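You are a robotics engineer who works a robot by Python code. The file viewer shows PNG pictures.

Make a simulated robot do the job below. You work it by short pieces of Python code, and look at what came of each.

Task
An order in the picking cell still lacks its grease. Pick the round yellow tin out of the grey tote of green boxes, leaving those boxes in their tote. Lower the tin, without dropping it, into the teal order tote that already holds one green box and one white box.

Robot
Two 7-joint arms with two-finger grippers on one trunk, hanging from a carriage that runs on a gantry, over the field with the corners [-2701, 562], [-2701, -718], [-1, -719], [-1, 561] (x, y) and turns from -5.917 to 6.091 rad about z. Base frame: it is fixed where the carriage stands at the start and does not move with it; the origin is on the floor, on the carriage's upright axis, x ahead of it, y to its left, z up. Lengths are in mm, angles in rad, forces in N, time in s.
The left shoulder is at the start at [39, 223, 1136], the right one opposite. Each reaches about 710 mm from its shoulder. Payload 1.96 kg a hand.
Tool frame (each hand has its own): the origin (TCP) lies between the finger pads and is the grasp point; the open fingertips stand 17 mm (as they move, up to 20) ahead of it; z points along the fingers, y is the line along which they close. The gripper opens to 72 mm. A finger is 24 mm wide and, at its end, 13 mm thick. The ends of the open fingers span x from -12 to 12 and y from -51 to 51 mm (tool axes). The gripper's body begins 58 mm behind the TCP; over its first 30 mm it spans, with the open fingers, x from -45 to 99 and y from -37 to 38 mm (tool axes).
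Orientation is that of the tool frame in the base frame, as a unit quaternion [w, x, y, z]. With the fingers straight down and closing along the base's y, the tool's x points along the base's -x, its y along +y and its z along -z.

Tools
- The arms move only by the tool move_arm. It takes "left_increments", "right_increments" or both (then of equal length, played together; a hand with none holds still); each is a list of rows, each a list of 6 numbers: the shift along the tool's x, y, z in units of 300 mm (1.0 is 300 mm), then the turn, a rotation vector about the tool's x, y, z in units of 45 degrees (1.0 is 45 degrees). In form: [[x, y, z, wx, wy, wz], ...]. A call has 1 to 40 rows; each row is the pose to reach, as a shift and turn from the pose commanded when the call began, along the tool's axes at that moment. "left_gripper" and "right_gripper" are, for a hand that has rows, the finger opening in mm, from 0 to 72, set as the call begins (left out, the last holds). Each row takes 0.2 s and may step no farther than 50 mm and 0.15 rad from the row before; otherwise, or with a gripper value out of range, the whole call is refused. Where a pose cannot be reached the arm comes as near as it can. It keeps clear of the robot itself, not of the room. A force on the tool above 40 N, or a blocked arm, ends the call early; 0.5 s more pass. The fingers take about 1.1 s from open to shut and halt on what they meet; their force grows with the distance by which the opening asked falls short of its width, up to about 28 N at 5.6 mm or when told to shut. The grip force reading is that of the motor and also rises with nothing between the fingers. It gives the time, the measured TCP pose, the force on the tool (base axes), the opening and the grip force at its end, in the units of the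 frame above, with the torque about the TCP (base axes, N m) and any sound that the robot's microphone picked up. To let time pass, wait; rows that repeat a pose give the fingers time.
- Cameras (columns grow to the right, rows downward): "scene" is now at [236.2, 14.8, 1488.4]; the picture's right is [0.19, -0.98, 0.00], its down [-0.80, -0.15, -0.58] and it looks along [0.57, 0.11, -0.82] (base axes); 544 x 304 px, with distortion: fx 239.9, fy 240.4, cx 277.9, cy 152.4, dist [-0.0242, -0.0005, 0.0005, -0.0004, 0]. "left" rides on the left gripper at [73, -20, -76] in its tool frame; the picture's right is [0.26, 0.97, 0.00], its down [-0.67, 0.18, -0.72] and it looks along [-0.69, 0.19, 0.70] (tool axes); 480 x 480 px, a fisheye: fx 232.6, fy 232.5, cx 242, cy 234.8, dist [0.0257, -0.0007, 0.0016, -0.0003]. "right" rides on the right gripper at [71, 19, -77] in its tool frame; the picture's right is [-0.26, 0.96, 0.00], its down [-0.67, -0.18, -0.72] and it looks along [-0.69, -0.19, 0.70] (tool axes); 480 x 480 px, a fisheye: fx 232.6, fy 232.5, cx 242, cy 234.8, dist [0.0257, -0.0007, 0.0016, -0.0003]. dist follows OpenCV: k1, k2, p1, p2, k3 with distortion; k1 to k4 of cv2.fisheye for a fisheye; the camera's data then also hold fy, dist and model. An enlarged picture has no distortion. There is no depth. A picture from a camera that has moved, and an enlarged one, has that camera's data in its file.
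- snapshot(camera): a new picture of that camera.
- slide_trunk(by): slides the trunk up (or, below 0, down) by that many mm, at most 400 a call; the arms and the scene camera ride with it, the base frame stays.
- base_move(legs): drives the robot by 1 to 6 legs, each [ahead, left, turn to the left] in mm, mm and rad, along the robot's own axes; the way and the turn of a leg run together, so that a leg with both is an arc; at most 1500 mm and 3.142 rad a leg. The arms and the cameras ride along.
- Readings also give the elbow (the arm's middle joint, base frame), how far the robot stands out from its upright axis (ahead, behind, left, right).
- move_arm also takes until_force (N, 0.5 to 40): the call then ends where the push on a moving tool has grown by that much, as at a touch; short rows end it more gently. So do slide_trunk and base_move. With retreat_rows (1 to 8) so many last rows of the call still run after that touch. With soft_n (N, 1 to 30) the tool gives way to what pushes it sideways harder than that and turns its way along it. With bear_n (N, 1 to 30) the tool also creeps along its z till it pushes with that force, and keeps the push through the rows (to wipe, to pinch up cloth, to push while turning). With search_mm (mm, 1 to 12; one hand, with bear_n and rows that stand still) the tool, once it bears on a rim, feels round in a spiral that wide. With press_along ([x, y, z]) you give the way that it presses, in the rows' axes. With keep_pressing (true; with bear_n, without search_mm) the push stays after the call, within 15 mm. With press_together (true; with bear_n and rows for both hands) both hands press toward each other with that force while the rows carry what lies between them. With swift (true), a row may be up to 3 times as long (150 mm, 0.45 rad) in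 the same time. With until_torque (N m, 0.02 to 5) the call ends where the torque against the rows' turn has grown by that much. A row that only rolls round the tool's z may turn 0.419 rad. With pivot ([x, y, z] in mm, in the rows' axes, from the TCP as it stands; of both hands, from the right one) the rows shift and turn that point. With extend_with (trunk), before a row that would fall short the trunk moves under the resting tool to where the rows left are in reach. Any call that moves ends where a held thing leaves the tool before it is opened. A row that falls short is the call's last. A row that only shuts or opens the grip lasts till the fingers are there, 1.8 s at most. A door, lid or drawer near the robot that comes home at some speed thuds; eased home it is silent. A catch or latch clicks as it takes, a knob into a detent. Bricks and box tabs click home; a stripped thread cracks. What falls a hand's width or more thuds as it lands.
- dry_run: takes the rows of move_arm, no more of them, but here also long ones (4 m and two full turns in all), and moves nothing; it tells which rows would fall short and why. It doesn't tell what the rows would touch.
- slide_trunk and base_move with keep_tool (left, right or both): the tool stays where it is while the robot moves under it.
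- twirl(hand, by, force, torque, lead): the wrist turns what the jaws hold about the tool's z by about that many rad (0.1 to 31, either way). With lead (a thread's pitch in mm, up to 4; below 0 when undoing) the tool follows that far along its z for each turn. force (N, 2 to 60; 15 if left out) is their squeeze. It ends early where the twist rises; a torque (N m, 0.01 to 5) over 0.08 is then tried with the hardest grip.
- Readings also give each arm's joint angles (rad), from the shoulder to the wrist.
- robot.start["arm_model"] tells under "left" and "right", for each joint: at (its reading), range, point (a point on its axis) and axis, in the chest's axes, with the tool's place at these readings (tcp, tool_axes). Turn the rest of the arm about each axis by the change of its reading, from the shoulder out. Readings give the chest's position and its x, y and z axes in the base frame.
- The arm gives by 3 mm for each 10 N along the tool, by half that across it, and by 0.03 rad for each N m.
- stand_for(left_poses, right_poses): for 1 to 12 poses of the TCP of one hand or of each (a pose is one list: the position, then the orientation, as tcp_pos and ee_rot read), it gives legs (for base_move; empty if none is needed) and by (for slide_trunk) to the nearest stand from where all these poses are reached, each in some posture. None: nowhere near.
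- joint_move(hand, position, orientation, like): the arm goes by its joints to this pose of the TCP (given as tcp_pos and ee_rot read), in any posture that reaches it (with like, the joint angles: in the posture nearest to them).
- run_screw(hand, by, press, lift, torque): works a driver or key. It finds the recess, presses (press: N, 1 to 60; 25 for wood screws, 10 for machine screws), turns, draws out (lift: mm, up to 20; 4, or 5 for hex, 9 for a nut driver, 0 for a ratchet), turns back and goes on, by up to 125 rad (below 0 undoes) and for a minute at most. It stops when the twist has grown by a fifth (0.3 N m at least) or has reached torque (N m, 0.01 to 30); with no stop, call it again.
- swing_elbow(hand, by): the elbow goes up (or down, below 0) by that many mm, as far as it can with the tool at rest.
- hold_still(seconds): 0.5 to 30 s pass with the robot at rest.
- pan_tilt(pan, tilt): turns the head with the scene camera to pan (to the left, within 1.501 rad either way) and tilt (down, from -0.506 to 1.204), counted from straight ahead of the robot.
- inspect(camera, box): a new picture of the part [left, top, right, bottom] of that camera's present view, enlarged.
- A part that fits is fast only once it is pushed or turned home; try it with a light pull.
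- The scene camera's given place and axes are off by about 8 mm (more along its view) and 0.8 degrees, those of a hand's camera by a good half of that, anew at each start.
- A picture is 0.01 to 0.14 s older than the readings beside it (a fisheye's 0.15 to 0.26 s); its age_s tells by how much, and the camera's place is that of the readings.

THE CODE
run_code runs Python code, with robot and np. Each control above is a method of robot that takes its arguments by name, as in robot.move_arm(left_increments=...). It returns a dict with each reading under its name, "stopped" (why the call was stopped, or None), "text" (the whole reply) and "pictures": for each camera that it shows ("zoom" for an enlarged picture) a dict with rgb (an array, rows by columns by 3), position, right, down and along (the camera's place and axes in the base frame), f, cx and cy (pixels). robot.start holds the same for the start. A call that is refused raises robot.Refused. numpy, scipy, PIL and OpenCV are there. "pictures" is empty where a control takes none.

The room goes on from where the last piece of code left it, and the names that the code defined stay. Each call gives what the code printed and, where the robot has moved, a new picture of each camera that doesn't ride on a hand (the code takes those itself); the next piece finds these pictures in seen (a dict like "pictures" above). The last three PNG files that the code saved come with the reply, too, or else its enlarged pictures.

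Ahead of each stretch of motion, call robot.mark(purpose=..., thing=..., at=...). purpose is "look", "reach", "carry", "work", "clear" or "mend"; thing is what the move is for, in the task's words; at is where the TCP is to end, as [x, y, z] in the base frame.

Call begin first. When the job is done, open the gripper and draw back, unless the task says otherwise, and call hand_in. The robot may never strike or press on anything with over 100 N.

Request:
begin()

```text
The code runs in /workdir/runs/start0.
time: 0.0
left_tcp_pos: [419.1, 318.9, 1191.2]
left_ee_rot: [0.0, 0.0, 1.0, 0.0]
left_contact_force: [-0.3, -0.1, 0.3]
left_ft_torque: [0.0, -0.01, 0.0]
left_width: 71.8
left_finger_force: 0.2
left_joint angles: [2.791, 0.086, -0.253, 1.33, -0.07, -1.45, -0.197]
left_elbow: [153.2, 250.8, 1371.6]
right_tcp_pos: [359.1, -76.1, 1289.1]
right_ee_rot: [0.001, 0.0, 1.0, 0.0]
right_contact_force: [0.1, 0.5, 0.1]
right_ft_torque: [0.01, -0.01, 0.01]
right_width: 72.1
right_finger_force: 0.1
right_joint angles: [2.911, -0.26, 0.346, 1.042, 0.634, -1.843, -0.216]
right_elbow: [121.1, -150.1, 1372.7]
trunk travel left (down, up): [-459.0, 381.0]
robot x, y, heading: [-0.2, 0.2, 0.002]
stands out: [465.0, 94.0, 371.0, 285.0]
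chest position: [-0.7, -0.0, 1135.0]
chest axes: [[1.0, 0.0, 0.0], [0.0, 1.0, 0.0], [0.0, 0.0, 1.0]]
head pan, tilt: [0.19, 0.953]
at 0 s; pictures: scene
```

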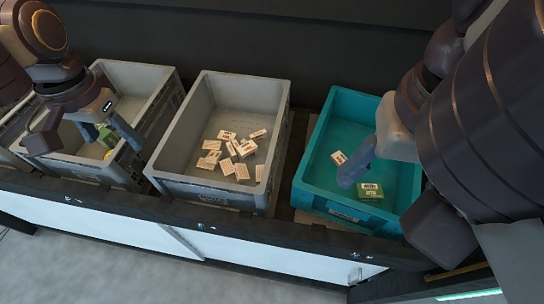

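```python
from PIL import Image
import json
print({k:(v if k not in('pictures','text') else None) for k,v in robot.start.items()})
def save(p,name,scale=1):
    im=Image.fromarray(p['rgb'])
    if scale!=1: im=im.resize((int(im.width*scale),int(im.height*scale)),Image.LANCZOS)
    im.save(name)
def meta(p): return {k:v for k,v in p.items() if k!='rgb'}
S0=robot.snapshot(camera='scene')['pictures']['scene']
L0=robot.snapshot(camera='left')['pictures']['left']
R0=robot.snapshot(camera='right')['pictures']['right']
for p in (S0,L0,R0): print(meta(p))
save(S0,'s0.png',2.5);save(L0,'l0.png',2);save(R0,'r0.png',2)
```

```text
{'stopped': None, 'text': None, 'time': 0.0, 'left_tcp_pos': [419.1, 318.9, 1191.2], 'left_ee_rot': [0.0, 0.0, 1.0, 0.0], 'left_contact_force': [-0.3, -0.1, 0.3], 'left_ft_torque': [0.0, -0.01, 0.0], 'left_width': 71.8, 'left_finger_force': 0.2, 'left_joint angles': [2.791, 0.086, -0.253, 1.33, -0.07, -1.45, -0.197], 'left_elbow': [153.2, 250.8, 1371.6], 'right_tcp_pos': [359.1, -76.1, 1289.1], 'right_ee_rot': [0.001, 0.0, 1.0, 0.0], 'right_contact_force': [0.1, 0.5, 0.1], 'right_ft_torque': [0.01, -0.01, 0.01], 'right_width': 72.1, 'right_finger_force': 0.1, 'right_joint angles': [2.911, -0.26, 0.346, 1.042, 0.634, -1.843, -0.216], 'right_elbow': [121.1, -150.1, 1372.7], 'trunk travel left (down, up)': [-459.0, 381.0], 'robot x, y, heading': [-0.2, 0.2, 0.002], 'stands out': [465.0, 94.0, 371.0, 285.0], 'chest position': [-0.7, -0.0, 1135.0], 'chest axes': [[1.0, 0.0, 0.0], [0.0, 1.0, 0.0], [0.0, 0.0, 1.0]], 'head pan, tilt': [0.19, 0.953], 'pictures': None, 'arm_model': {'left': {'at': [2.79078, 0.08552, -0.2529, 1.32959, -0.07034, -1.45107, -0.1967], 'range': [[-1.15192, 2.96706], [-0.40143, 2.56563], [-2.56563, 2.56563], [0.03491, 2.51327], [-1.46608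, 1.46608], [-2.00713, 2.00713], [-3.00197, 3.00197]], 'point': [[40.0, 157.9, 0.0], [40.0, 222.7, 0.0], [66.8, 229.4, 73.2], [154.3, 251.8, 234.0], [352.9, 306.0, 237.3], [420.5, 319.5, 229.0], [420.5, 319.5, 174.0]], 'axis': [[0.0, -1.0, 0.0], [-0.9391, 0.0, 0.3437], [-0.3425, -0.0853, -0.9356], [-0.2633, 0.9647, 0.0084], [0.1171, 0.0233, 0.9928], [0.1954, -0.9807, 0.0], [0.0, 0.0, 1.0]], 'slides': [False, False, False, False, False, False, False], 'tcp': [420.5, 319.5, 56.0], 'tool_axes': [[-1.0, 0.0001, 0.0], [0.0001, 1.0, 0.0], [0.0, 0.0, -1.0]]}, 'right': {'at': [2.91103, -0.2604, 0.3454, 1.04144, 0.63443, -1.84237, -0.21607], 'range': [[-1.15192, 2.96706], [-0.40143, 2.56563], [-2.56563, 2.56563], [0.03491, 2.51327], [-1.46608, 1.46608], [-2.00713, 2.00713], [-3.00197, 3.00197]], 'point': [[40.0, -157.9, 0.0], [40.0, -222.7, 0.0], [57.3, -202.6, 73.6], [122.4, -146.5, 236.8], [295.7, -60.8, 307.7], [361.0, -75.1, 326.3], [361.0, -75.1, 271.3]], 'axis': [[0.0, -1.0, 0.0], [0.9735, 0.0, -0.2285], [0.2208, 0.2575, 0.9407], [-0.385, 0.9092, -0.1585], [0.2619, -0.057, -0.9634], [-0.2144, -0.9767, -0.0005], [-0.0001, 0.0005, -1.0]], 'slides': [False, False, False, False, False, False, False], 'tcp': [361.0, -75.0, 153.3], 'tool_axes': [[-1.0, 0.0001, 0.0001], [0.0001, 1.0, 0.0005], [-0.0001, 0.0005, -1.0]]}}}
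{'position': array([ 236.2,   14.8, 1488.4]), 'right': array([ 0.1894, -0.9819,  0.    ]), 'down': array([-0.8007, -0.1544, -0.5788]), 'along': array([ 0.5684,  0.1096, -0.8154]), 'f': 239.9, 'cx': 277.9, 'cy': 152.4, 'fy': 240.4, 'dist': array([-0.0242, -0.0005,  0.0005, -0.0004,  0.    ]), 'model': 'radial', 'age_s': 0.038}
{'position': array([ 346.6,  299.5, 1268.2]), 'right': array([-2.622e-01,  9.650e-01, -5.000e-04]), 'down': array([0.6741, 0.1836, 0.7155]), 'along': array([ 0.6905,  0.1873, -0.6986]), 'f': 232.6, 'cx': 242.0, 'cy': 234.8, 'fy': 232.5, 'dist': array([ 0.0257, -0.0007,  0.0016, -0.0003]), 'model': 'fisheye', 'age_s': 0.249}
{'position': array([ 286.8,  -56.6, 1365.4]), 'right': array([ 2.622e-01,  9.650e-01, -1.000e-04]), 'down': array([ 0.6745, -0.1832,  0.7152]), 'along': array([ 0.6902, -0.1877, -0.6989]), 'f': 232.6, 'cx': 242.0, 'cy': 234.8, 'fy': 232.5, 'dist': array([ 0.0257, -0.0007,  0.0016, -0.0003]), 'model': 'fisheye', 'age_s': 0.238}
at 0 s; pictures: s0.png, l0.png, r0.png
```

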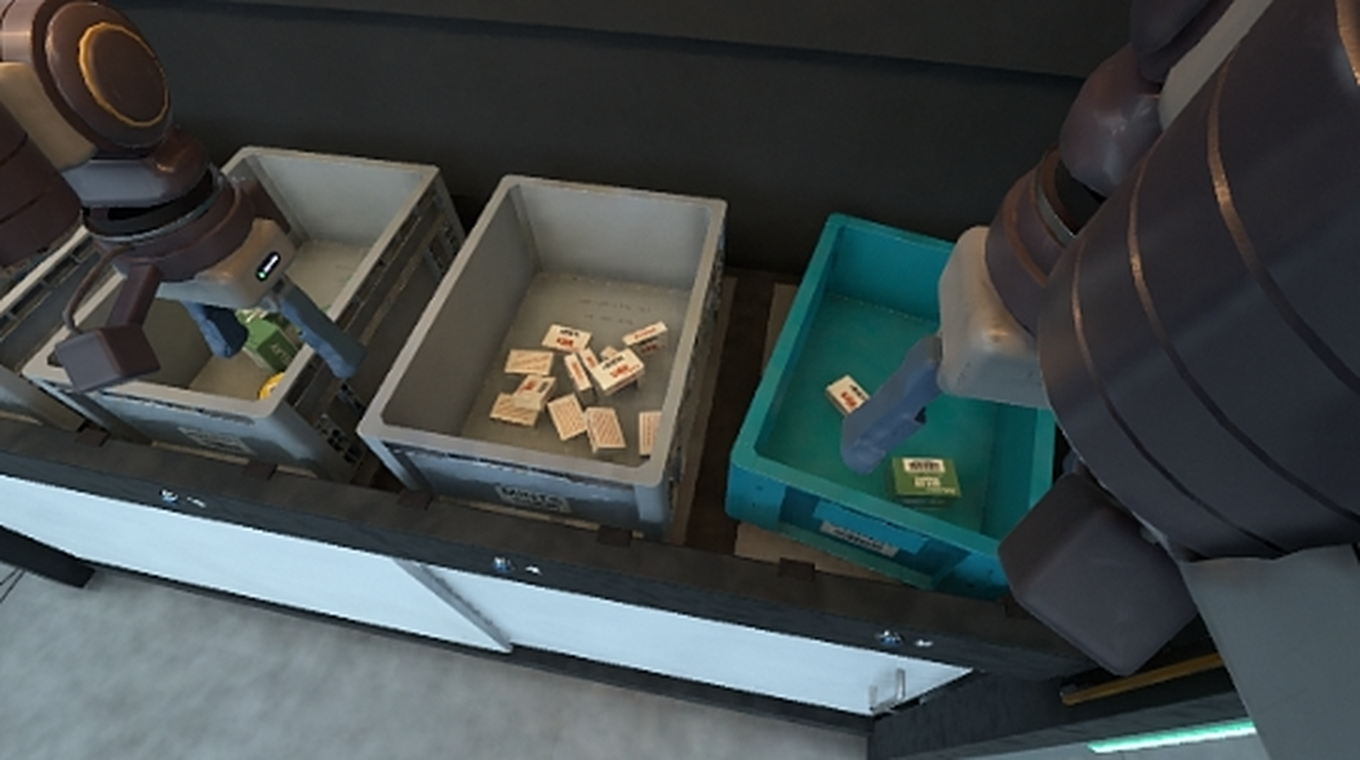

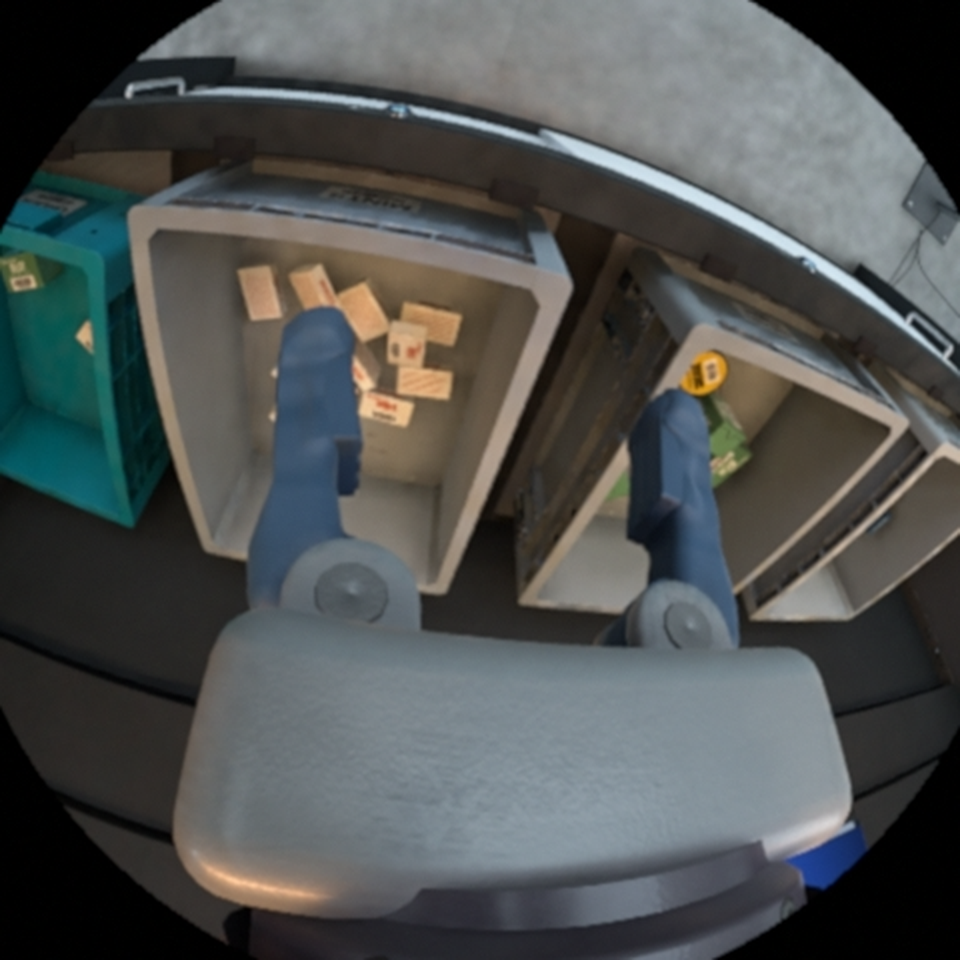

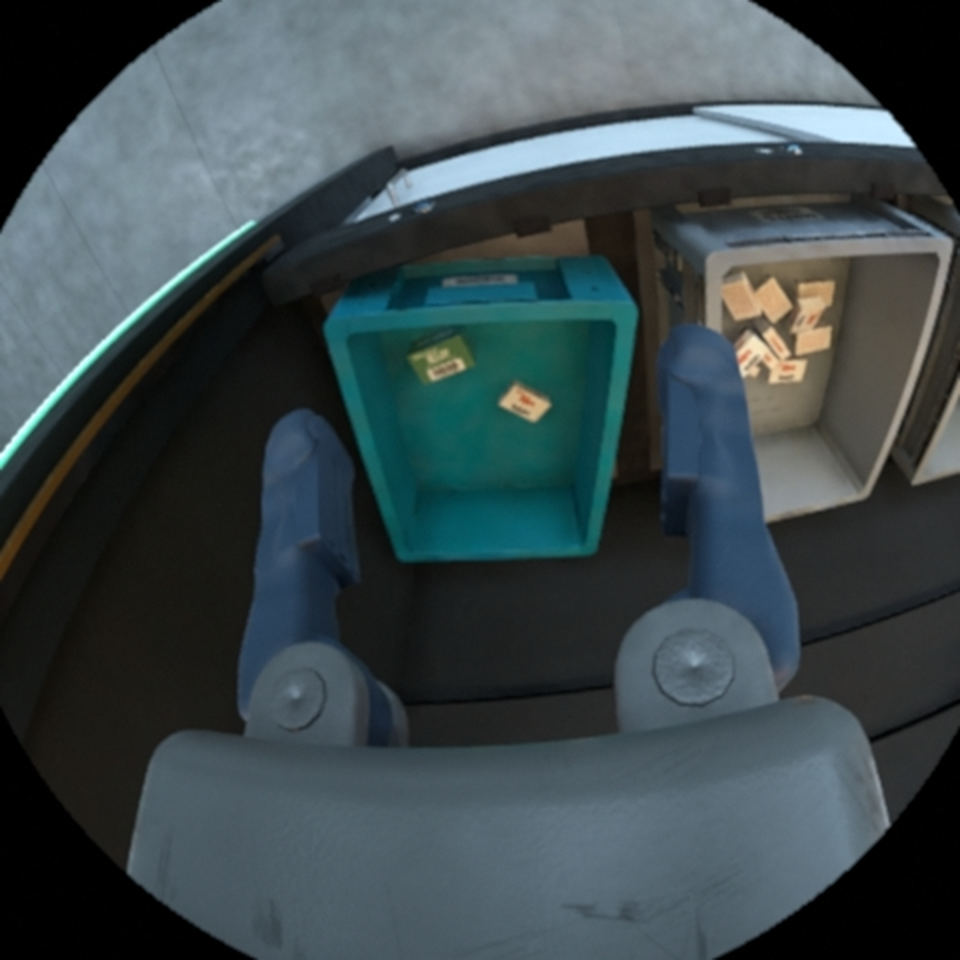

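```python
import cv2
def ray(p,u,v):
    K=np.array([[p['f'],0,p['cx']],[0,p.get('fy',p['f']),p['cy']],[0,0,1.]])
    pt=np.array([[[u,v]]],float)
    m=p.get('model')
    if m=='fisheye':
        xd=(u-p['cx'])/p['f']; yd=(v-p['cy'])/p['fy']; td=np.hypot(xd,yd); t=td; k=p['dist']
        for _ in range(30): t=td/(1+k[0]*t**2+k[1]*t**4+k[2]*t**6+k[3]*t**8)
        d=np.array([xd/td*np.sin(t),yd/td*np.sin(t),np.cos(t)])
    elif m=='radial':
        x,y=cv2.undistortPoints(pt,K,np.array(p['dist'],float))[0,0]; d=np.array([x,y,1.])
    else:
        d=np.array([(u-p['cx'])/p['f'],(v-p['cy'])/p.get('fy',p['f']),1.])
    w=d[0]*np.array(p['right'])+d[1]*np.array(p['down'])+d[2]*np.array(p['along'])
    return np.array(p['position'],float),w/np.linalg.norm(w)
def proj(p,X):
    d=np.array(X,float)-p['position']; x,y,z=d@p['right'],d@p['down'],d@p['along']
    m=p.get('model')
    if m=='fisheye':
        r=np.hypot(x,y); t=np.arctan2(r,z); k=p['dist']; td=t*(1+k[0]*t**2+k[1]*t**4+k[2]*t**6+k[3]*t**8)
        return np.array([p['cx']+p['f']*td*x/r,p['cy']+p['fy']*td*y/r])
    x/=z;y/=z
    if m=='radial':
        k1,k2,p1,p2,k3=p['dist']; r2=x*x+y*y; s=1+k1*r2+k2*r2*r2+k3*r2**3
        x,y=x*s+2*p1*x*y+p2*(r2+2*x*x),y*s+p1*(r2+2*y*y)+2*p2*x*y
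    return np.array([p['cx']+p['f']*x,p['cy']+p.get('fy',p['f'])*y])
def tri(*rs):
    A=np.zeros((3,3));b=np.zeros(3)
    for o,d in rs:
        M=np.eye(3)-np.outer(d,d);A+=M;b+=M@o
    X=np.linalg.solve(A,b)
    return X.round(1),[round(float(np.linalg.norm(np.cross(X-o,d))),1) for o,d in rs]
def atz(r,z):
    o,d=r; return (o+d*(z-o[2])/d[2]).round(1)
def rS(p,u,v,s): return ray(p,(u+.5)/s-.5,(v+.5)/s-.5)
# mint tote corners
print('mint near-left',tri(rS(S0,360,432,2.5),rS(L0,572,280,2),rS(R0,951,240,2)))
print('mint near-right',tri(rS(S0,662,487,2.5),rS(L0,130,208,2),rS(R0,708,253,2)))
print('mint far-left',tri(rS(S0,506,175,2.5),rS(L0,445,594,2),rS(R0,868,498,2)))
print('mint far-right',tri(rS(S0,726,201,2.5),rS(L0,205,552,2)))
print('green near-right',tri(rS(S0,268,417,2.5),rS(L0,697,324,2)))
print('green near-left',tri(rS(S0,22,372,2.5),rS(L0,908,420,2)))
print('green far-right',tri(rS(S0,438,167,2.5),rS(L0,520,604,2),rS(R0,912,483,2)))
print('teal near-left',tri(rS(S0,730,462,2.5),rS(L0,100,252,2),rS(R0,636,305,2)))
print('teal far-left',tri(rS(S0,833,213,2.5),rS(L0,133,526,2),rS(R0,597,553,2)))
print('teal white box',tri(rS(S0,848,395,2.5),rS(R0,525,402,2)))
print('teal green box',tri(rS(S0,925,477,2.5),rS(R0,441,359,2),rS(L0,20,270,2)))
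print('tin',tri(rS(S0,277,390,2.5),rS(L0,705,373,2)))
Z1=robot.inspect(camera='left',box=[300,140,420,260])['pictures']['zoom']
Z2=robot.inspect(camera='scene',box=[70,105,150,185])['pictures']['zoom']
Z3=robot.inspect(camera='right',box=[150,120,330,300])['pictures']['zoom']
print(meta(Z1),Z1['rgb'].shape)
```

```text
mint near-left (array([ 440.9,  371.7, 1017.4]), [10.4, 9.1, 1.6])
mint near-right (array([ 444.7,   90.2, 1006.6]), [10.6, 7.5, 3.5])
mint far-left (array([ 841.3,  385. , 1006.2]), [6.7, 13.6, 8.2])
mint far-right (array([ 838.8,   90.6, 1006.4]), [9.0, 9.0])
green near-right (array([ 433.2,  446.9, 1036.4]), [7.6, 7.6])
green near-left (array([ 418.8,  654.9, 1067.3]), [8.7, 8.7])
green far-right (array([ 840.5,  480.2, 1005.2]), [8.0, 12.0, 6.1])
teal near-left (array([494.8,  32.5, 978. ]), [10.1, 10.7, 1.2])
teal far-left (array([879.9, -44.1, 976.9]), [8.5, 13.0, 4.6])
teal white box (array([ 813.8, -123.1,  682. ]), [5.0, 5.0])
teal green box (array([ 560.3, -179.9,  892. ]), [12.6, 4.6, 10.0])
tin (array([503.6, 537. , 950.7]), [8.6, 8.6])
{'position': array([ 346.6,  299.5, 1268.2]), 'right': array([-2.622e-01,  9.650e-01, -5.000e-04]), 'down': array([0.6741, 0.1836, 0.7155]), 'along': array([ 0.6905,  0.1873, -0.6986]), 'f': 638.1, 'cx': -162.9, 'cy': 368.4, 'age_s': 0.249} (480, 480, 3)
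at 0 s; pictures: 005_zoom.png, 006_zoom.png, 007_zoom.png
```

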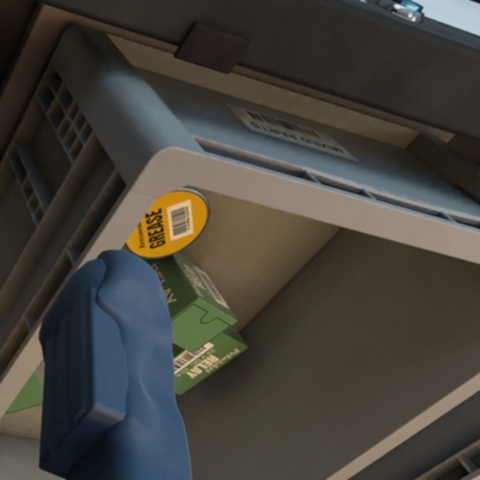

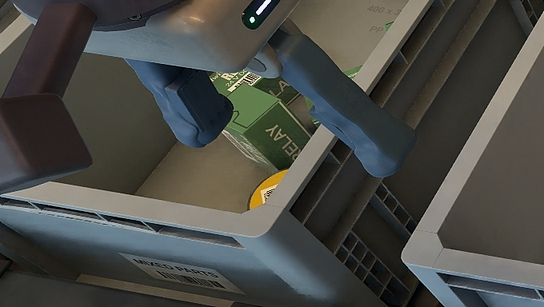

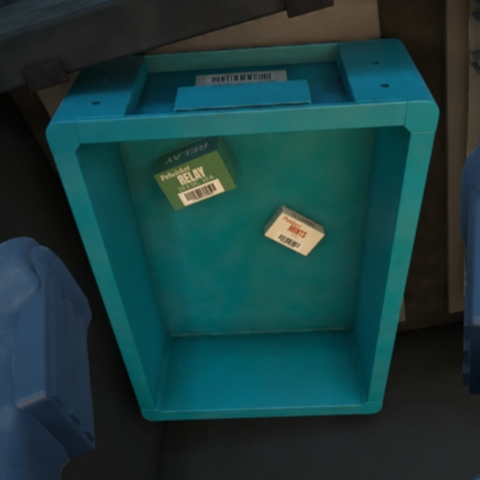

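```python
def zoom(cam,box,name,scale=2):
    z=robot.inspect(camera=cam,box=box)['pictures']['zoom']; save(z,name,scale); return z
ZS1=zoom('scene',[60,50,360,220],'a.png',2.5)
ZS2=zoom('scene',[0,50,214,170],'b.png',2.5)
ZS3=zoom('scene',[220,75,506,235],'c.png',2.5)
for z in (ZS1,ZS2,ZS3): print(meta(z),z['rgb'].shape)
```

```text
{'position': array([ 236.2,   14.8, 1488.4]), 'right': array([ 0.1894, -0.9819,  0.    ]), 'down': array([-0.8007, -0.1544, -0.5788]), 'along': array([ 0.5684,  0.1096, -0.8154]), 'f': 423.7, 'cx': 396.2, 'cy': 185.4, 'age_s': 0.038} (307, 544, 3)
{'position': array([ 236.2,   14.8, 1488.4]), 'right': array([ 0.1894, -0.9819,  0.    ]), 'down': array([-0.8007, -0.1544, -0.5788]), 'along': array([ 0.5684,  0.1096, -0.8154]), 'f': 578.6, 'cx': 698.2, 'cy': 260.5, 'age_s': 0.038} (307, 544, 3)
{'position': array([ 236.2,   14.8, 1488.4]), 'right': array([ 0.1894, -0.9819,  0.    ]), 'down': array([-0.8007, -0.1544, -0.5788]), 'along': array([ 0.5684,  0.1096, -0.8154]), 'f': 445.7, 'cx': 107.9, 'cy': 148.8, 'age_s': 0.038} (307, 544, 3)
at 0 s; pictures: a.png, b.png, c.png
```

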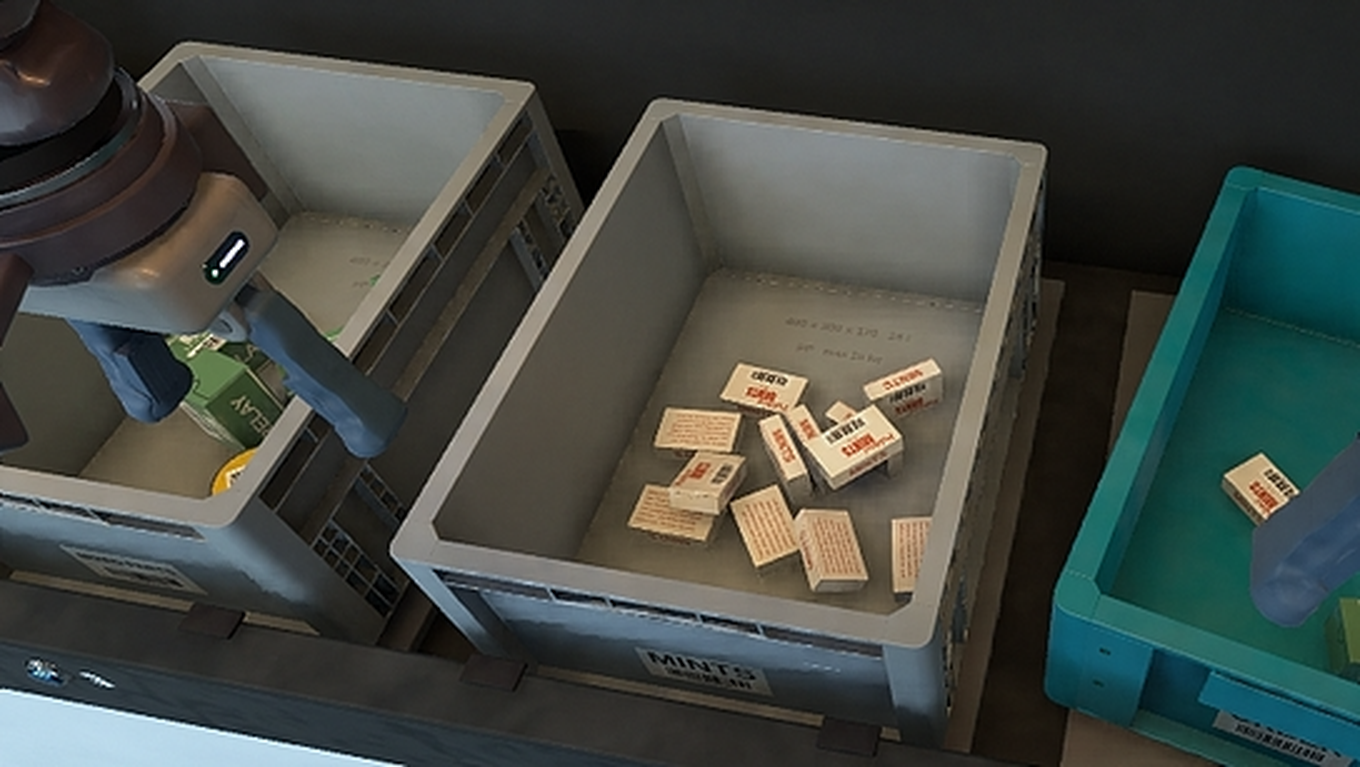

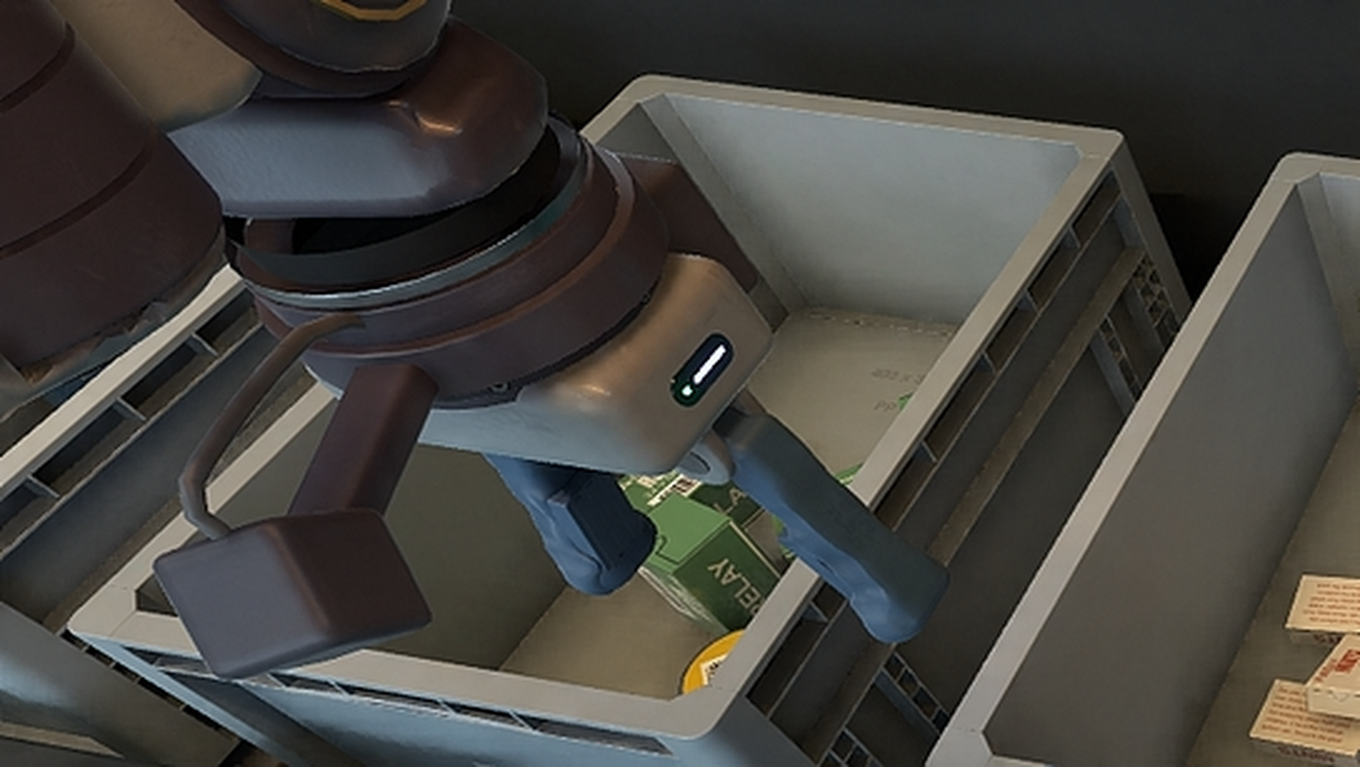

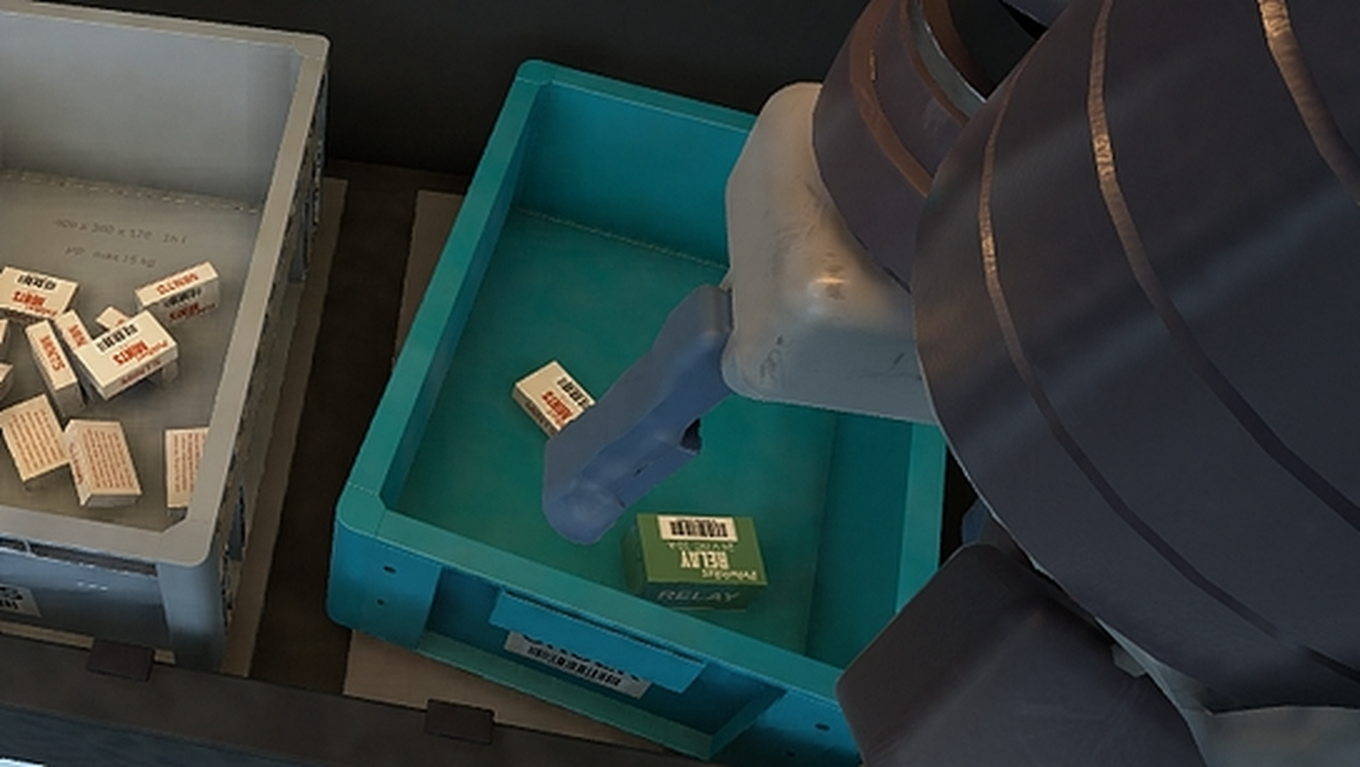

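```python
ZL1=zoom('left',[55,70,295,310],'a.png',2)
ZL2=zoom('left',[245,110,465,330],'b.png',2)
ZR1=zoom('right',[300,90,480,270],'c.png',2)
for z in (ZL1,ZL2,ZR1,Z3): print(meta(z),z['rgb'].shape)
```

```text
{'position': array([ 346.6,  299.5, 1268.2]), 'right': array([-2.622e-01,  9.650e-01, -5.000e-04]), 'down': array([0.6741, 0.1836, 0.7155]), 'along': array([ 0.6905,  0.1873, -0.6986]), 'f': 307.8, 'cx': 394.8, 'cy': 348.5, 'age_s': 0.249} (480, 480, 3)
{'position': array([ 346.6,  299.5, 1268.2]), 'right': array([-2.622e-01,  9.650e-01, -5.000e-04]), 'down': array([0.6741, 0.1836, 0.7155]), 'along': array([ 0.6905,  0.1873, -0.6986]), 'f': 306.1, 'cx': -4.2, 'cy': 278.5, 'age_s': 0.249} (480, 480, 3)
{'position': array([ 286.8,  -56.6, 1365.4]), 'right': array([ 2.622e-01,  9.650e-01, -1.000e-04]), 'down': array([ 0.6745, -0.1832,  0.7152]), 'along': array([ 0.6902, -0.1877, -0.6989]), 'f': 202.0, 'cx': 46.6, 'cy': 433.0, 'age_s': 0.238} (480, 480, 3)
{'position': array([ 286.8,  -56.6, 1365.4]), 'right': array([ 2.622e-01,  9.650e-01, -1.000e-04]), 'down': array([ 0.6745, -0.1832,  0.7152]), 'along': array([ 0.6902, -0.1877, -0.6989]), 'f': 543.6, 'cx': 245.7, 'cy': 311.0, 'age_s': 0.238} (480, 480, 3)
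at 0 s; pictures: a.png, b.png, c.png
```

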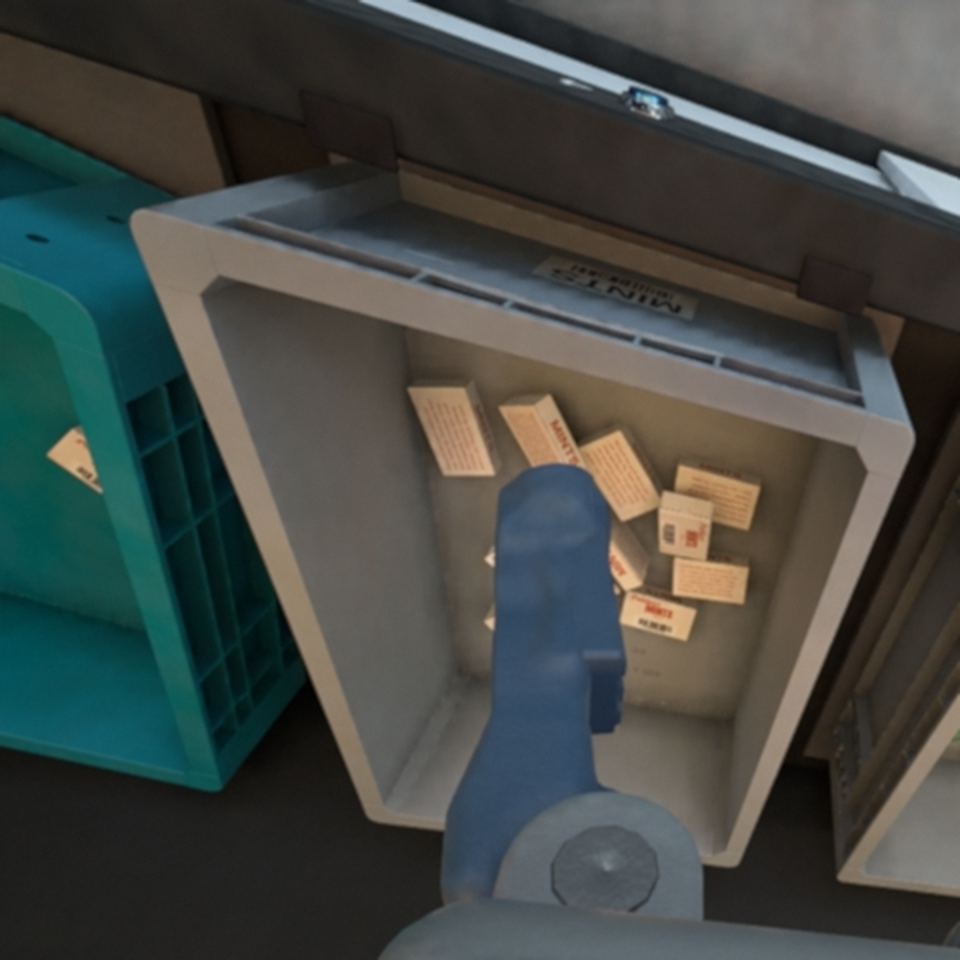

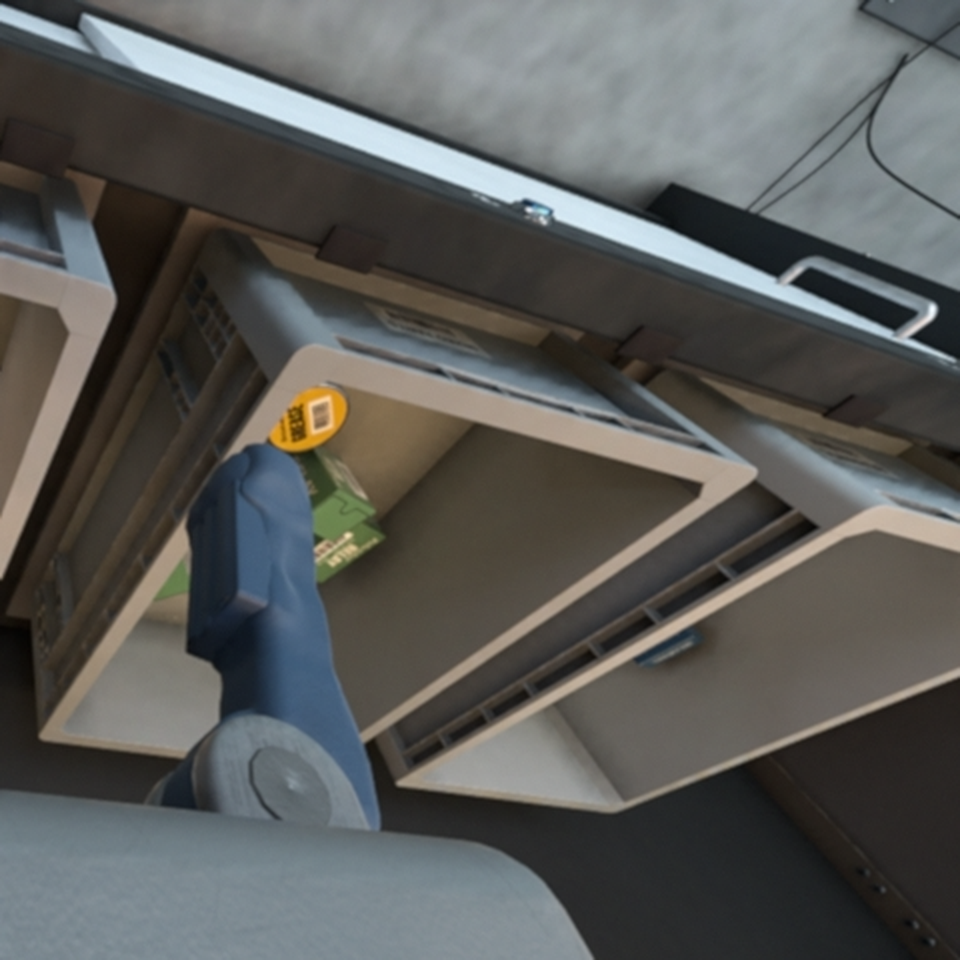

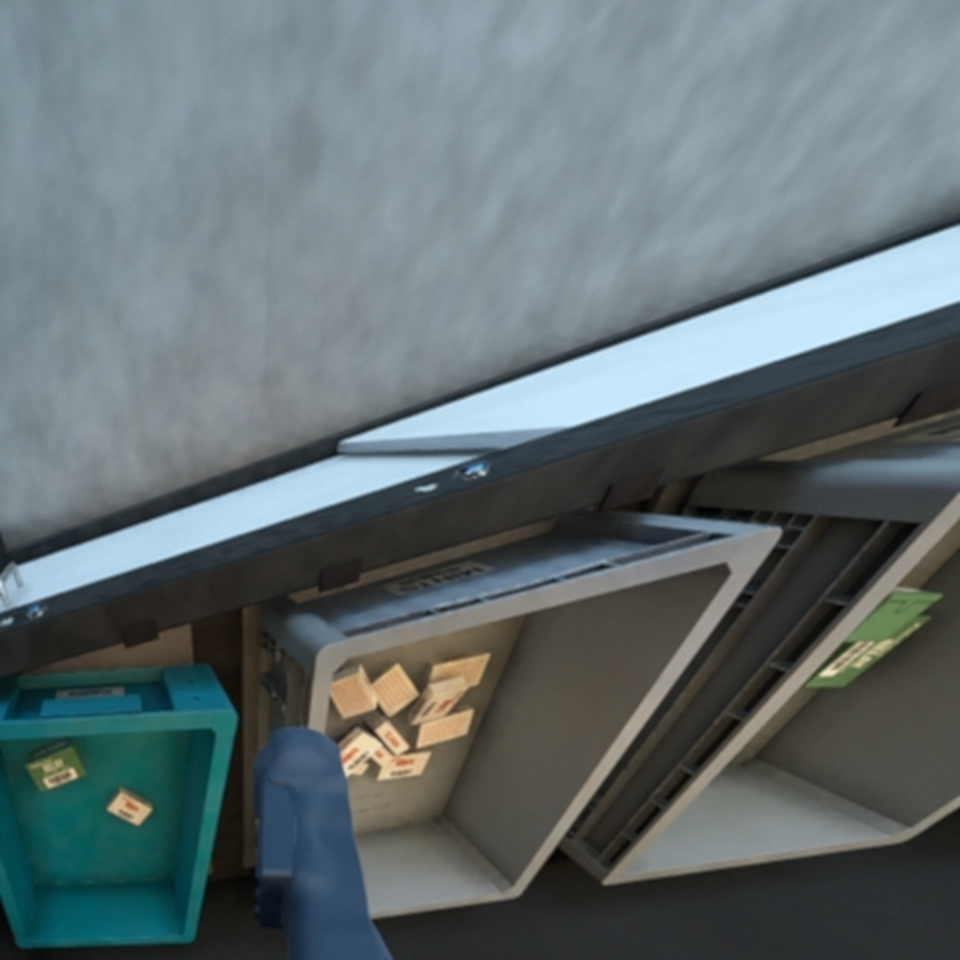

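```python
from scipy.optimize import least_squares
from scipy.spatial.transform import Rotation as Rot
def corr(p,c):
    q=dict(p); R=np.array([p['right'],p['down'],p['along']],float).T
    R2=R@Rot.from_rotvec(c[3:]).as_matrix()
    q['position']=np.array(p['position'],float)+R@c[:3]; q['right'],q['down'],q['along']=R2.T
    return q
V={'S1':(ZS1,2.5,0),'S2':(ZS2,2.5,0),'S3':(ZS3,2.5,0),'L1':(ZL1,2,1),'L2':(ZL2,2,1),'R1':(ZR1,2,2),'R3':(Z3,1,2)}
E=[(0,'S1','+y',[(645,112),(395,537)]),(0,'S1','+x',[(665,98),(1035,143)]),(0,'S1','-y',[(1046,160),(935,630)]),(0,'S1','-x',[(405,558),(915,645)]),
(0,'L1','-x',[(150,210),(900,425)]),(0,'L1','+y',[(912,450),(742,858)]),(0,'L1','-y',[(135,240),(365,808)]),(0,'L1','+x',[(385,823),(725,867)]),
(0,'R1','-x',[(335,643),(765,529)]),(0,'R1','+y',[(778,542),(522,890)]),(0,'R1','+x',[(500,900),(375,918)]),(0,'R1','-y',[(315,665),(309,725)]),
(1,'S2','-x',[(80,635),(685,738)]),(1,'S2','-y',[(722,718),(1121,147)]),(1,'S2','+x',[(660,74),(1105,129)]),(1,'S2','+y',[(630,85),(72,620)]),
(1,'L2','-x',[(325,346),(745,465)]),(1,'L2','-y',[(290,360),(42,730)]),(1,'L2','+y',[(750,482),(365,740)]),(1,'L2','+x',[(55,742),(180,758)]),
(1,'R1','-y',[(955,497),(607,878)]),(1,'R1','+x',[(620,884),(890,844)]),
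(2,'R3','-x',[(65,122),(420,100)]),(2,'R3','+y',[(438,120),(382,402)]),(2,'R3','+x',[(155,420),(370,413)]),(2,'R3','-y',[(48,140),(141,410)]),
(2,'S3','+y',[(518,72),(340,505)]),(2,'S3','+x',[(545,60),(750,113)])]
P=[{'S1':(667,407),'L1':(744,603),'R1':(468,733)},{'S1':(742,413),'L1':(673,595),'R1':(416,749)},{'S1':(654,446),'L1':(749,568),'R1':(474,709)},
{'S1':(628,524),'L1':(760,486),'R1':(490,654)},{'S1':(460,683),'L1':(873,270),'R1':(662,470)},{'S1':(515,691),'L1':(805,257),'R1':(612,484)},
{'S1':(817,746),'L1':(393,118),'R1':(360,558)},{'S1':(874,755),'L1':(301,90),'R1':(320,569)},
{'S3':(555,361),'R3':(306,255)},{'S3':(515,384),'R3':(324,235)},{'S3':(638,514),'R3':(236,187)},{'S3':(751,517),'R3':(176,210)},{'S3':(767,584),'R3':(154,177)},{'S3':(647,582),'R3':(216,151)},{'L1':(47,455),'R3':(264,235)}]
P0=[tri(*[rS(V[k][0],*uv,V[k][1]) for k,uv in pt.items()])[0] for pt in P]
def res(x):
    C=x[:18].reshape(3,6); T=x[18:30].reshape(3,4); LW=x[30:34]; X=x[34:].reshape(-1,3); r=[]
    for i,(st,sr) in enumerate([(6,.010),(3.5,.006),(3.5,.006)]): r+=list(C[i,:3]/st)+list(C[i,3:]/sr)
    r+=list((LW-[399,299,399,299])/2); r.append((T[0,2]-T[1,2])/1)
    cams={k:corr(v[0],C[v[2]]) for k,v in V.items()}
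    for t,k,e,pts in E:
        cx,cy,z,a=T[t]; ex=np.array([np.cos(a),np.sin(a),0]);ey=np.array([-np.sin(a),np.cos(a),0]); l,w=LW[:2] if t<2 else LW[2:]
        s=1 if e[0]=='+' else -1
        A=np.array([cx,cy,z])+(s*l/2*ex if e[1]=='x' else s*w/2*ey); D=ey if e[1]=='x' else ex
        for uv in pts:
            o,d=rS(cams[k],*uv,V[k][1]); n=np.cross(A-o,D);n/=np.linalg.norm(n); r.append(n@d/0.002)
    for pt,Xi in zip(P,X):
        for k,uv in pt.items():
            o,d=rS(cams[k],*uv,V[k][1]); w=(Xi-o)/np.linalg.norm(Xi-o); r+=list((w-d)/0.002)
    return np.array(r)
x0=np.r_[np.zeros(18),[640,235,1006,0,640,620,1006,0,660,-150,976,-.2],[399,299,399,299],np.ravel(P0)]
sol=least_squares(res,x0,x_scale='jac',loss='soft_l1')
np.set_printoptions(suppress=True,precision=3,linewidth=150)
C=sol.x[:18].reshape(3,6);T=sol.x[18:30].reshape(3,4)
print(C,T,sol.x[30:34],sol.x[34:].reshape(-1,3),np.sqrt(np.mean(sol.fun**2)),np.abs(sol.fun).max(),sep='\n')
for z in (850,860,870,880,900,920):
    print(z,atz(ray(corr(Z1,C[1]),167,224),z),atz(ray(corr(Z1,C[1]),208,213),z),atz(ray(corr(Z1,C[1]),150,258),z),atz(ray(corr(Z1,C[1]),183,191),z), atz(ray(corr(Z2,C[0]),260,186),z))
print(tri(ray(corr(Z1,C[1]),193,234),ray(corr(Z2,C[0]),261,191)))
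```

```text
[[ -2.977   8.167 -11.673  -0.009   0.004   0.003]
 [ -0.186   3.093  -0.958  -0.007   0.003   0.002]
 [ -0.087  -0.917   7.158   0.01   -0.002  -0.006]]
[[ 641.393  236.742 1001.347    0.002]
 [ 639.671  624.553 1001.456    0.002]
 [ 660.138 -152.204  969.745   -0.199]]
[400.091 297.469 399.662 297.709]
[[ 660.206  346.418  860.848]
 [ 667.992  288.661  859.815]
 [ 626.295  343.188  859.423]
 [ 557.267  335.778  860.097]
 [ 404.706  356.391  926.476]
 [ 407.333  324.271  926.237]
 [ 407.655  147.252  922.315]
 [ 407.658  114.247  924.264]
 [ 705.76   -98.091  856.056]
 [ 685.09   -72.635  851.294]
 [ 578.021 -147.961  883.743]
 [ 592.231 -218.117  878.008]
 [ 556.698 -230.865  863.15 ]
 [ 551.485 -162.555  850.082]
 [ 662.284 -138.922  858.899]]
0.47101820282197726
2.2058007365361036
850 [548.7 619.7 850. ] [532.  643.8 850. ] [580.1 626.4 850. ] [520.9 613.4 850. ] [553.9 651.2 850. ]
860 [543.9 612.1 860. ] [527.7 635.6 860. ] [574.6 618.7 860. ] [516.8 605.9 860. ] [548.8 641.3 860. ]
870 [539.1 604.5 870. ] [523.3 627.5 870. ] [569.1 610.9 870. ] [512.6 598.5 870. ] [543.6 631.4 870. ]
880 [534.4 596.9 880. ] [518.9 619.3 880. ] [563.6 603.1 880. ] [508.5 591.  880. ] [538.5 621.5 880. ]
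900 [524.9 581.7 900. ] [510.2 602.9 900. ] [552.6 587.6 900. ] [500.3 576.1 900. ] [528.2 601.7 900. ]
920 [515.3 566.5 920. ] [501.5 586.6 920. ] [541.5 572.1 920. ] [492.1 561.2 920. ] [517.9 582.  920. ]
(array([542.7, 632.4, 865.3]), [1.1, 1.1])
at 0 s; pictures: none, as the robot has not moved
```

```python
AM=robot.start['arm_model']['left']
def fk(q,M=AM):
    pts=np.array(M['point'],float); ax=np.array(M['axis'],float); tcp=np.array(M['tcp'],float); R=np.array(M['tool_axes'],float).T
    for i in range(7):
        Q=Rot.from_rotvec(ax[i]/np.linalg.norm(ax[i])*(q[i]-M['at'][i])).as_matrix(); o=pts[i].copy()
        pts[i+1:]=(pts[i+1:]-o)@Q.T+o; ax[i+1:]=ax[i+1:]@Q.T; tcp=Q@(tcp-o)+o; R=Q@R
    return pts,tcp,R
def Rdown(yaw): return Rot.from_euler('z',yaw).as_matrix()@np.diag([-1.,1,-1])
def quat(R): x,y,z,w=Rot.from_matrix(R).as_quat(); return [w,x,y,z]
def q2R(q): return Rot.from_quat([q[1],q[2],q[3],q[0]]).as_matrix()
rng=np.array(AM['range'])
def ik(p,R,chest,h,q0):
    B=Rot.from_euler('z',h).as_matrix(); pl=B.T@(np.array(p)-chest); Rl=B.T@R
    def f(q):
        _,t,Rr=fk(q); return np.r_[t-pl,300*Rot.from_matrix(Rr.T@Rl).as_rotvec(),1.0*(q-q0)]
    s=least_squares(f,q0,bounds=(rng[:,0],rng[:,1])); pts,t,_=fk(s.x)
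    return s.x,np.linalg.norm(s.fun[:6]),pts@B.T+chest
q0=np.array(AM['at'])
for h,by in ((0,385),(-.4,450),(-.65,520),(-.8,540)):
    q,e,pts=ik([541,608,858],Rdown(-1.3),np.array([-3,by,1135.]),h,q0)
    print('pick',h,q,round(e,1),'elbow',pts[3].round(),'w5',pts[4].round())
    for tgt,yaw,b2 in (([587,-86,850],1.3,-200),([678,-212,850],-1.6,-300)):
        q,e,pts=ik(tgt,Rdown(yaw),np.array([-3,b2,1135.]),h,q0)
        print('   place',tgt,q,round(e,1),'elbow',pts[3].round(),'w5',pts[4].round())
print(robot.stand_for(left_poses=[[541,608,858]+quat(Rdown(-1.3)),[541,608,1100]+quat(Rdown(-1.3))]))
Rc=corr(R0,C[2]);Sc=corr(S0,C[0]);Lc=corr(L0,C[1])
print('right post foot',atz(rS(Rc,392,150,2),0),atz(rS(Sc,870,740,2.5),0),'rail end',atz(rS(Rc,265,272,2),925),'light strip',tri(rS(Rc,250,224,2),rS(Sc,1092,746,2.5)))
print('left post foot',atz(rS(corr(ZL2,C[1]),672,185,2),0),'plate',atz(rS(corr(ZL2,C[1]),862,8,2),0))
```

```text
pick 0 [ 1.74  -0.027 -0.211  0.729 -0.387 -0.979 -0.983] 0.0 elbow [ 298.  606. 1152.] w5 [ 486.  626. 1070.]
   place [587, -86, 850] [ 1.475 -0.194 -0.019  0.208  0.    -1.219  1.495] 30.4 elbow [ 289.  -27. 1083.] w5 [ 488.  -67. 1049.]
   place [678, -212, 850] [ 1.494 -0.206 -0.016  0.208 -0.001 -1.111 -1.392] 111.5 elbow [ 289. -130. 1088.] w5 [ 489. -172. 1057.]
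pick -0.4 [ 2.063  0.155 -0.371  1.453 -0.309 -0.599 -1.034] 0.0 elbow [ 359.  593. 1233.] w5 [ 503.  618. 1088.]
   place [587, -86, 850] [ 1.885  0.316  0.178  1.057  0.381 -0.787  1.176] 0.0 elbow [ 376.  -36. 1186.] w5 [ 538.  -92. 1072.]
   place [678, -212, 850] [ 1.476  0.219  0.02   0.208 -0.001 -1.213 -1.419] 35.5 elbow [ 373. -157. 1083.] w5 [ 573. -193. 1049.]
pick -0.65 [ 2.178  0.267 -0.438  1.68  -0.241 -0.477 -1.002] 0.0 elbow [ 386.  605. 1256.] w5 [ 511.  617. 1093.]
   place [587, -86, 850] [ 2.138  0.627 -0.058  1.415  0.327 -0.598  1.185] 0.0 elbow [ 410.  -40. 1224.] w5 [ 548.  -91. 1080.]
   place [678, -212, 850] [ 1.598  0.532 -0.135  0.459 -0.28  -1.12  -1.232] 0.1 elbow [ 423. -174. 1114.] w5 [ 620. -190. 1053.]
pick -0.8 [ 2.256  0.38  -0.539  1.795 -0.215 -0.41  -1.035] 0.0 elbow [ 402.  601. 1266.] w5 [ 514.  615. 1095.]
   place [587, -86, 850] [ 2.33   0.798 -0.268  1.553  0.332 -0.518  1.138] 0.0 elbow [ 424.  -45. 1237.] w5 [ 553.  -92. 1083.]
   place [678, -212, 850] [ 1.811  0.657 -0.416  0.813 -0.435 -0.907 -1.172] 0.0 elbow [ 444. -200. 1158.] w5 [ 628. -189. 1066.]
{'stopped': None, 'text': 'legs: [[0.0, 375.0, 0.0], [0.0, 0.0, -0.524]]\nby: 0.0', 'legs': [[0.0, 375.0, 0.0], [0.0, 0.0, -0.524]], 'by': 0.0, 'pictures': {}}
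right post foot [ 355.4 -342.9    0. ] [ 390.  -339.5    0. ] rail end [ 378.1 -315.9  925. ] light strip (array([ 335.1, -376.9,  795.7]), [3.0, 3.0])
left post foot [ 342.8 1599.2    0. ] plate [  81.8 1632.9    0. ]
at 0 s; pictures: scene
```

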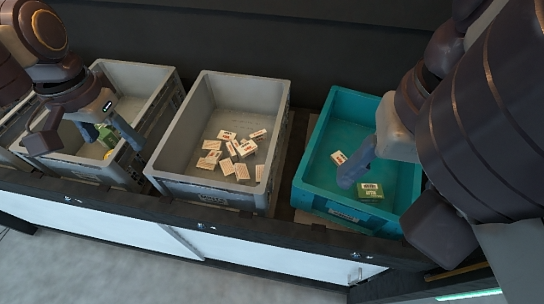

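```python
def leg_to(cur,goal):
    th=goal[2]-cur[2]; D=np.array(goal[:2],float)-np.array(cur[:2]); a=-(cur[2]+th/2)
    v=np.array([[np.cos(a),-np.sin(a)],[np.sin(a),np.cos(a)]])@D/np.sinc(th/2/np.pi)
    return [float(v[0]),float(v[1]),float(th)]
leg=leg_to(robot.start['robot x, y, heading'],[-10,540,-0.75]); print(leg)
robot.mark(purpose='reach',thing='round yellow tin',at=[514,488,1191])
r=robot.base_move(legs=[leg]); print(r['text'])
L1=robot.snapshot(camera='left')['pictures']['left']; save(L1,'a.png',2)
u,v=proj(corr(L1,C[1]),[560,615,865]); print(u,v)
ZA=zoom('left',[int(u-55),max(0,int(v-50)),int(u+55),max(0,int(v-50))+110],'b.png',2); print(meta(ZA))
```

```text
[-211.27726778024365, 510.8574893036369, -0.752]
time: 4.3
left_tcp_pos: [516.9, 498.8, 1191.7]
left_ee_rot: [0.0, 0.361, 0.933, 0.0]
left_contact_force: [-0.3, 0.2, 0.2]
left_ft_torque: [0.03, 0.01, 0.03]
left_width: 71.8
left_finger_force: 0.2
left_joint angles: [2.791, 0.086, -0.253, 1.332, -0.07, -1.449, -0.197]
left_elbow: [276.1, 630.4, 1371.3]
right_tcp_pos: [207.3, 246.2, 1288.2]
right_ee_rot: [0.0, 0.36, 0.933, 0.0]
right_contact_force: [-0.4, 0.2, -0.6]
right_ft_torque: [-0.04, -0.01, -0.01]
right_width: 72.1
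right_finger_force: 0.1
right_joint angles: [2.927, -0.19, 0.396, 1.096, 0.417, -1.791, 0.021]
right_elbow: [-29.6, 341.3, 1379.2]
trunk travel left (down, up): [-459.0, 381.0]
robot x, y, heading: [-9.3, 545.9, -0.734]
stands out: [466.0, 94.0, 371.0, 283.0]
chest position: [-8.5, 545.3, 1136.1]
chest axes: [[0.7408, -0.6717, 0.0001], [0.6717, 0.7408, -0.0002], [0.0001, 0.0002, 1.0]]
head pan, tilt: [0.19, 0.953]
314.89558284140395 83.58454417342446
{'position': array([ 450.9,  533.1, 1268. ]), 'right': array([ 0.455,  0.89 , -0.001]), 'down': array([ 0.622, -0.318,  0.715]), 'along': array([ 0.637, -0.326, -0.699]), 'f': 533.4, 'cx': -1.5, 'cy': 701.6, 'age_s': 0.261}
at 4 s; pictures: scene, a.png, b.png
```

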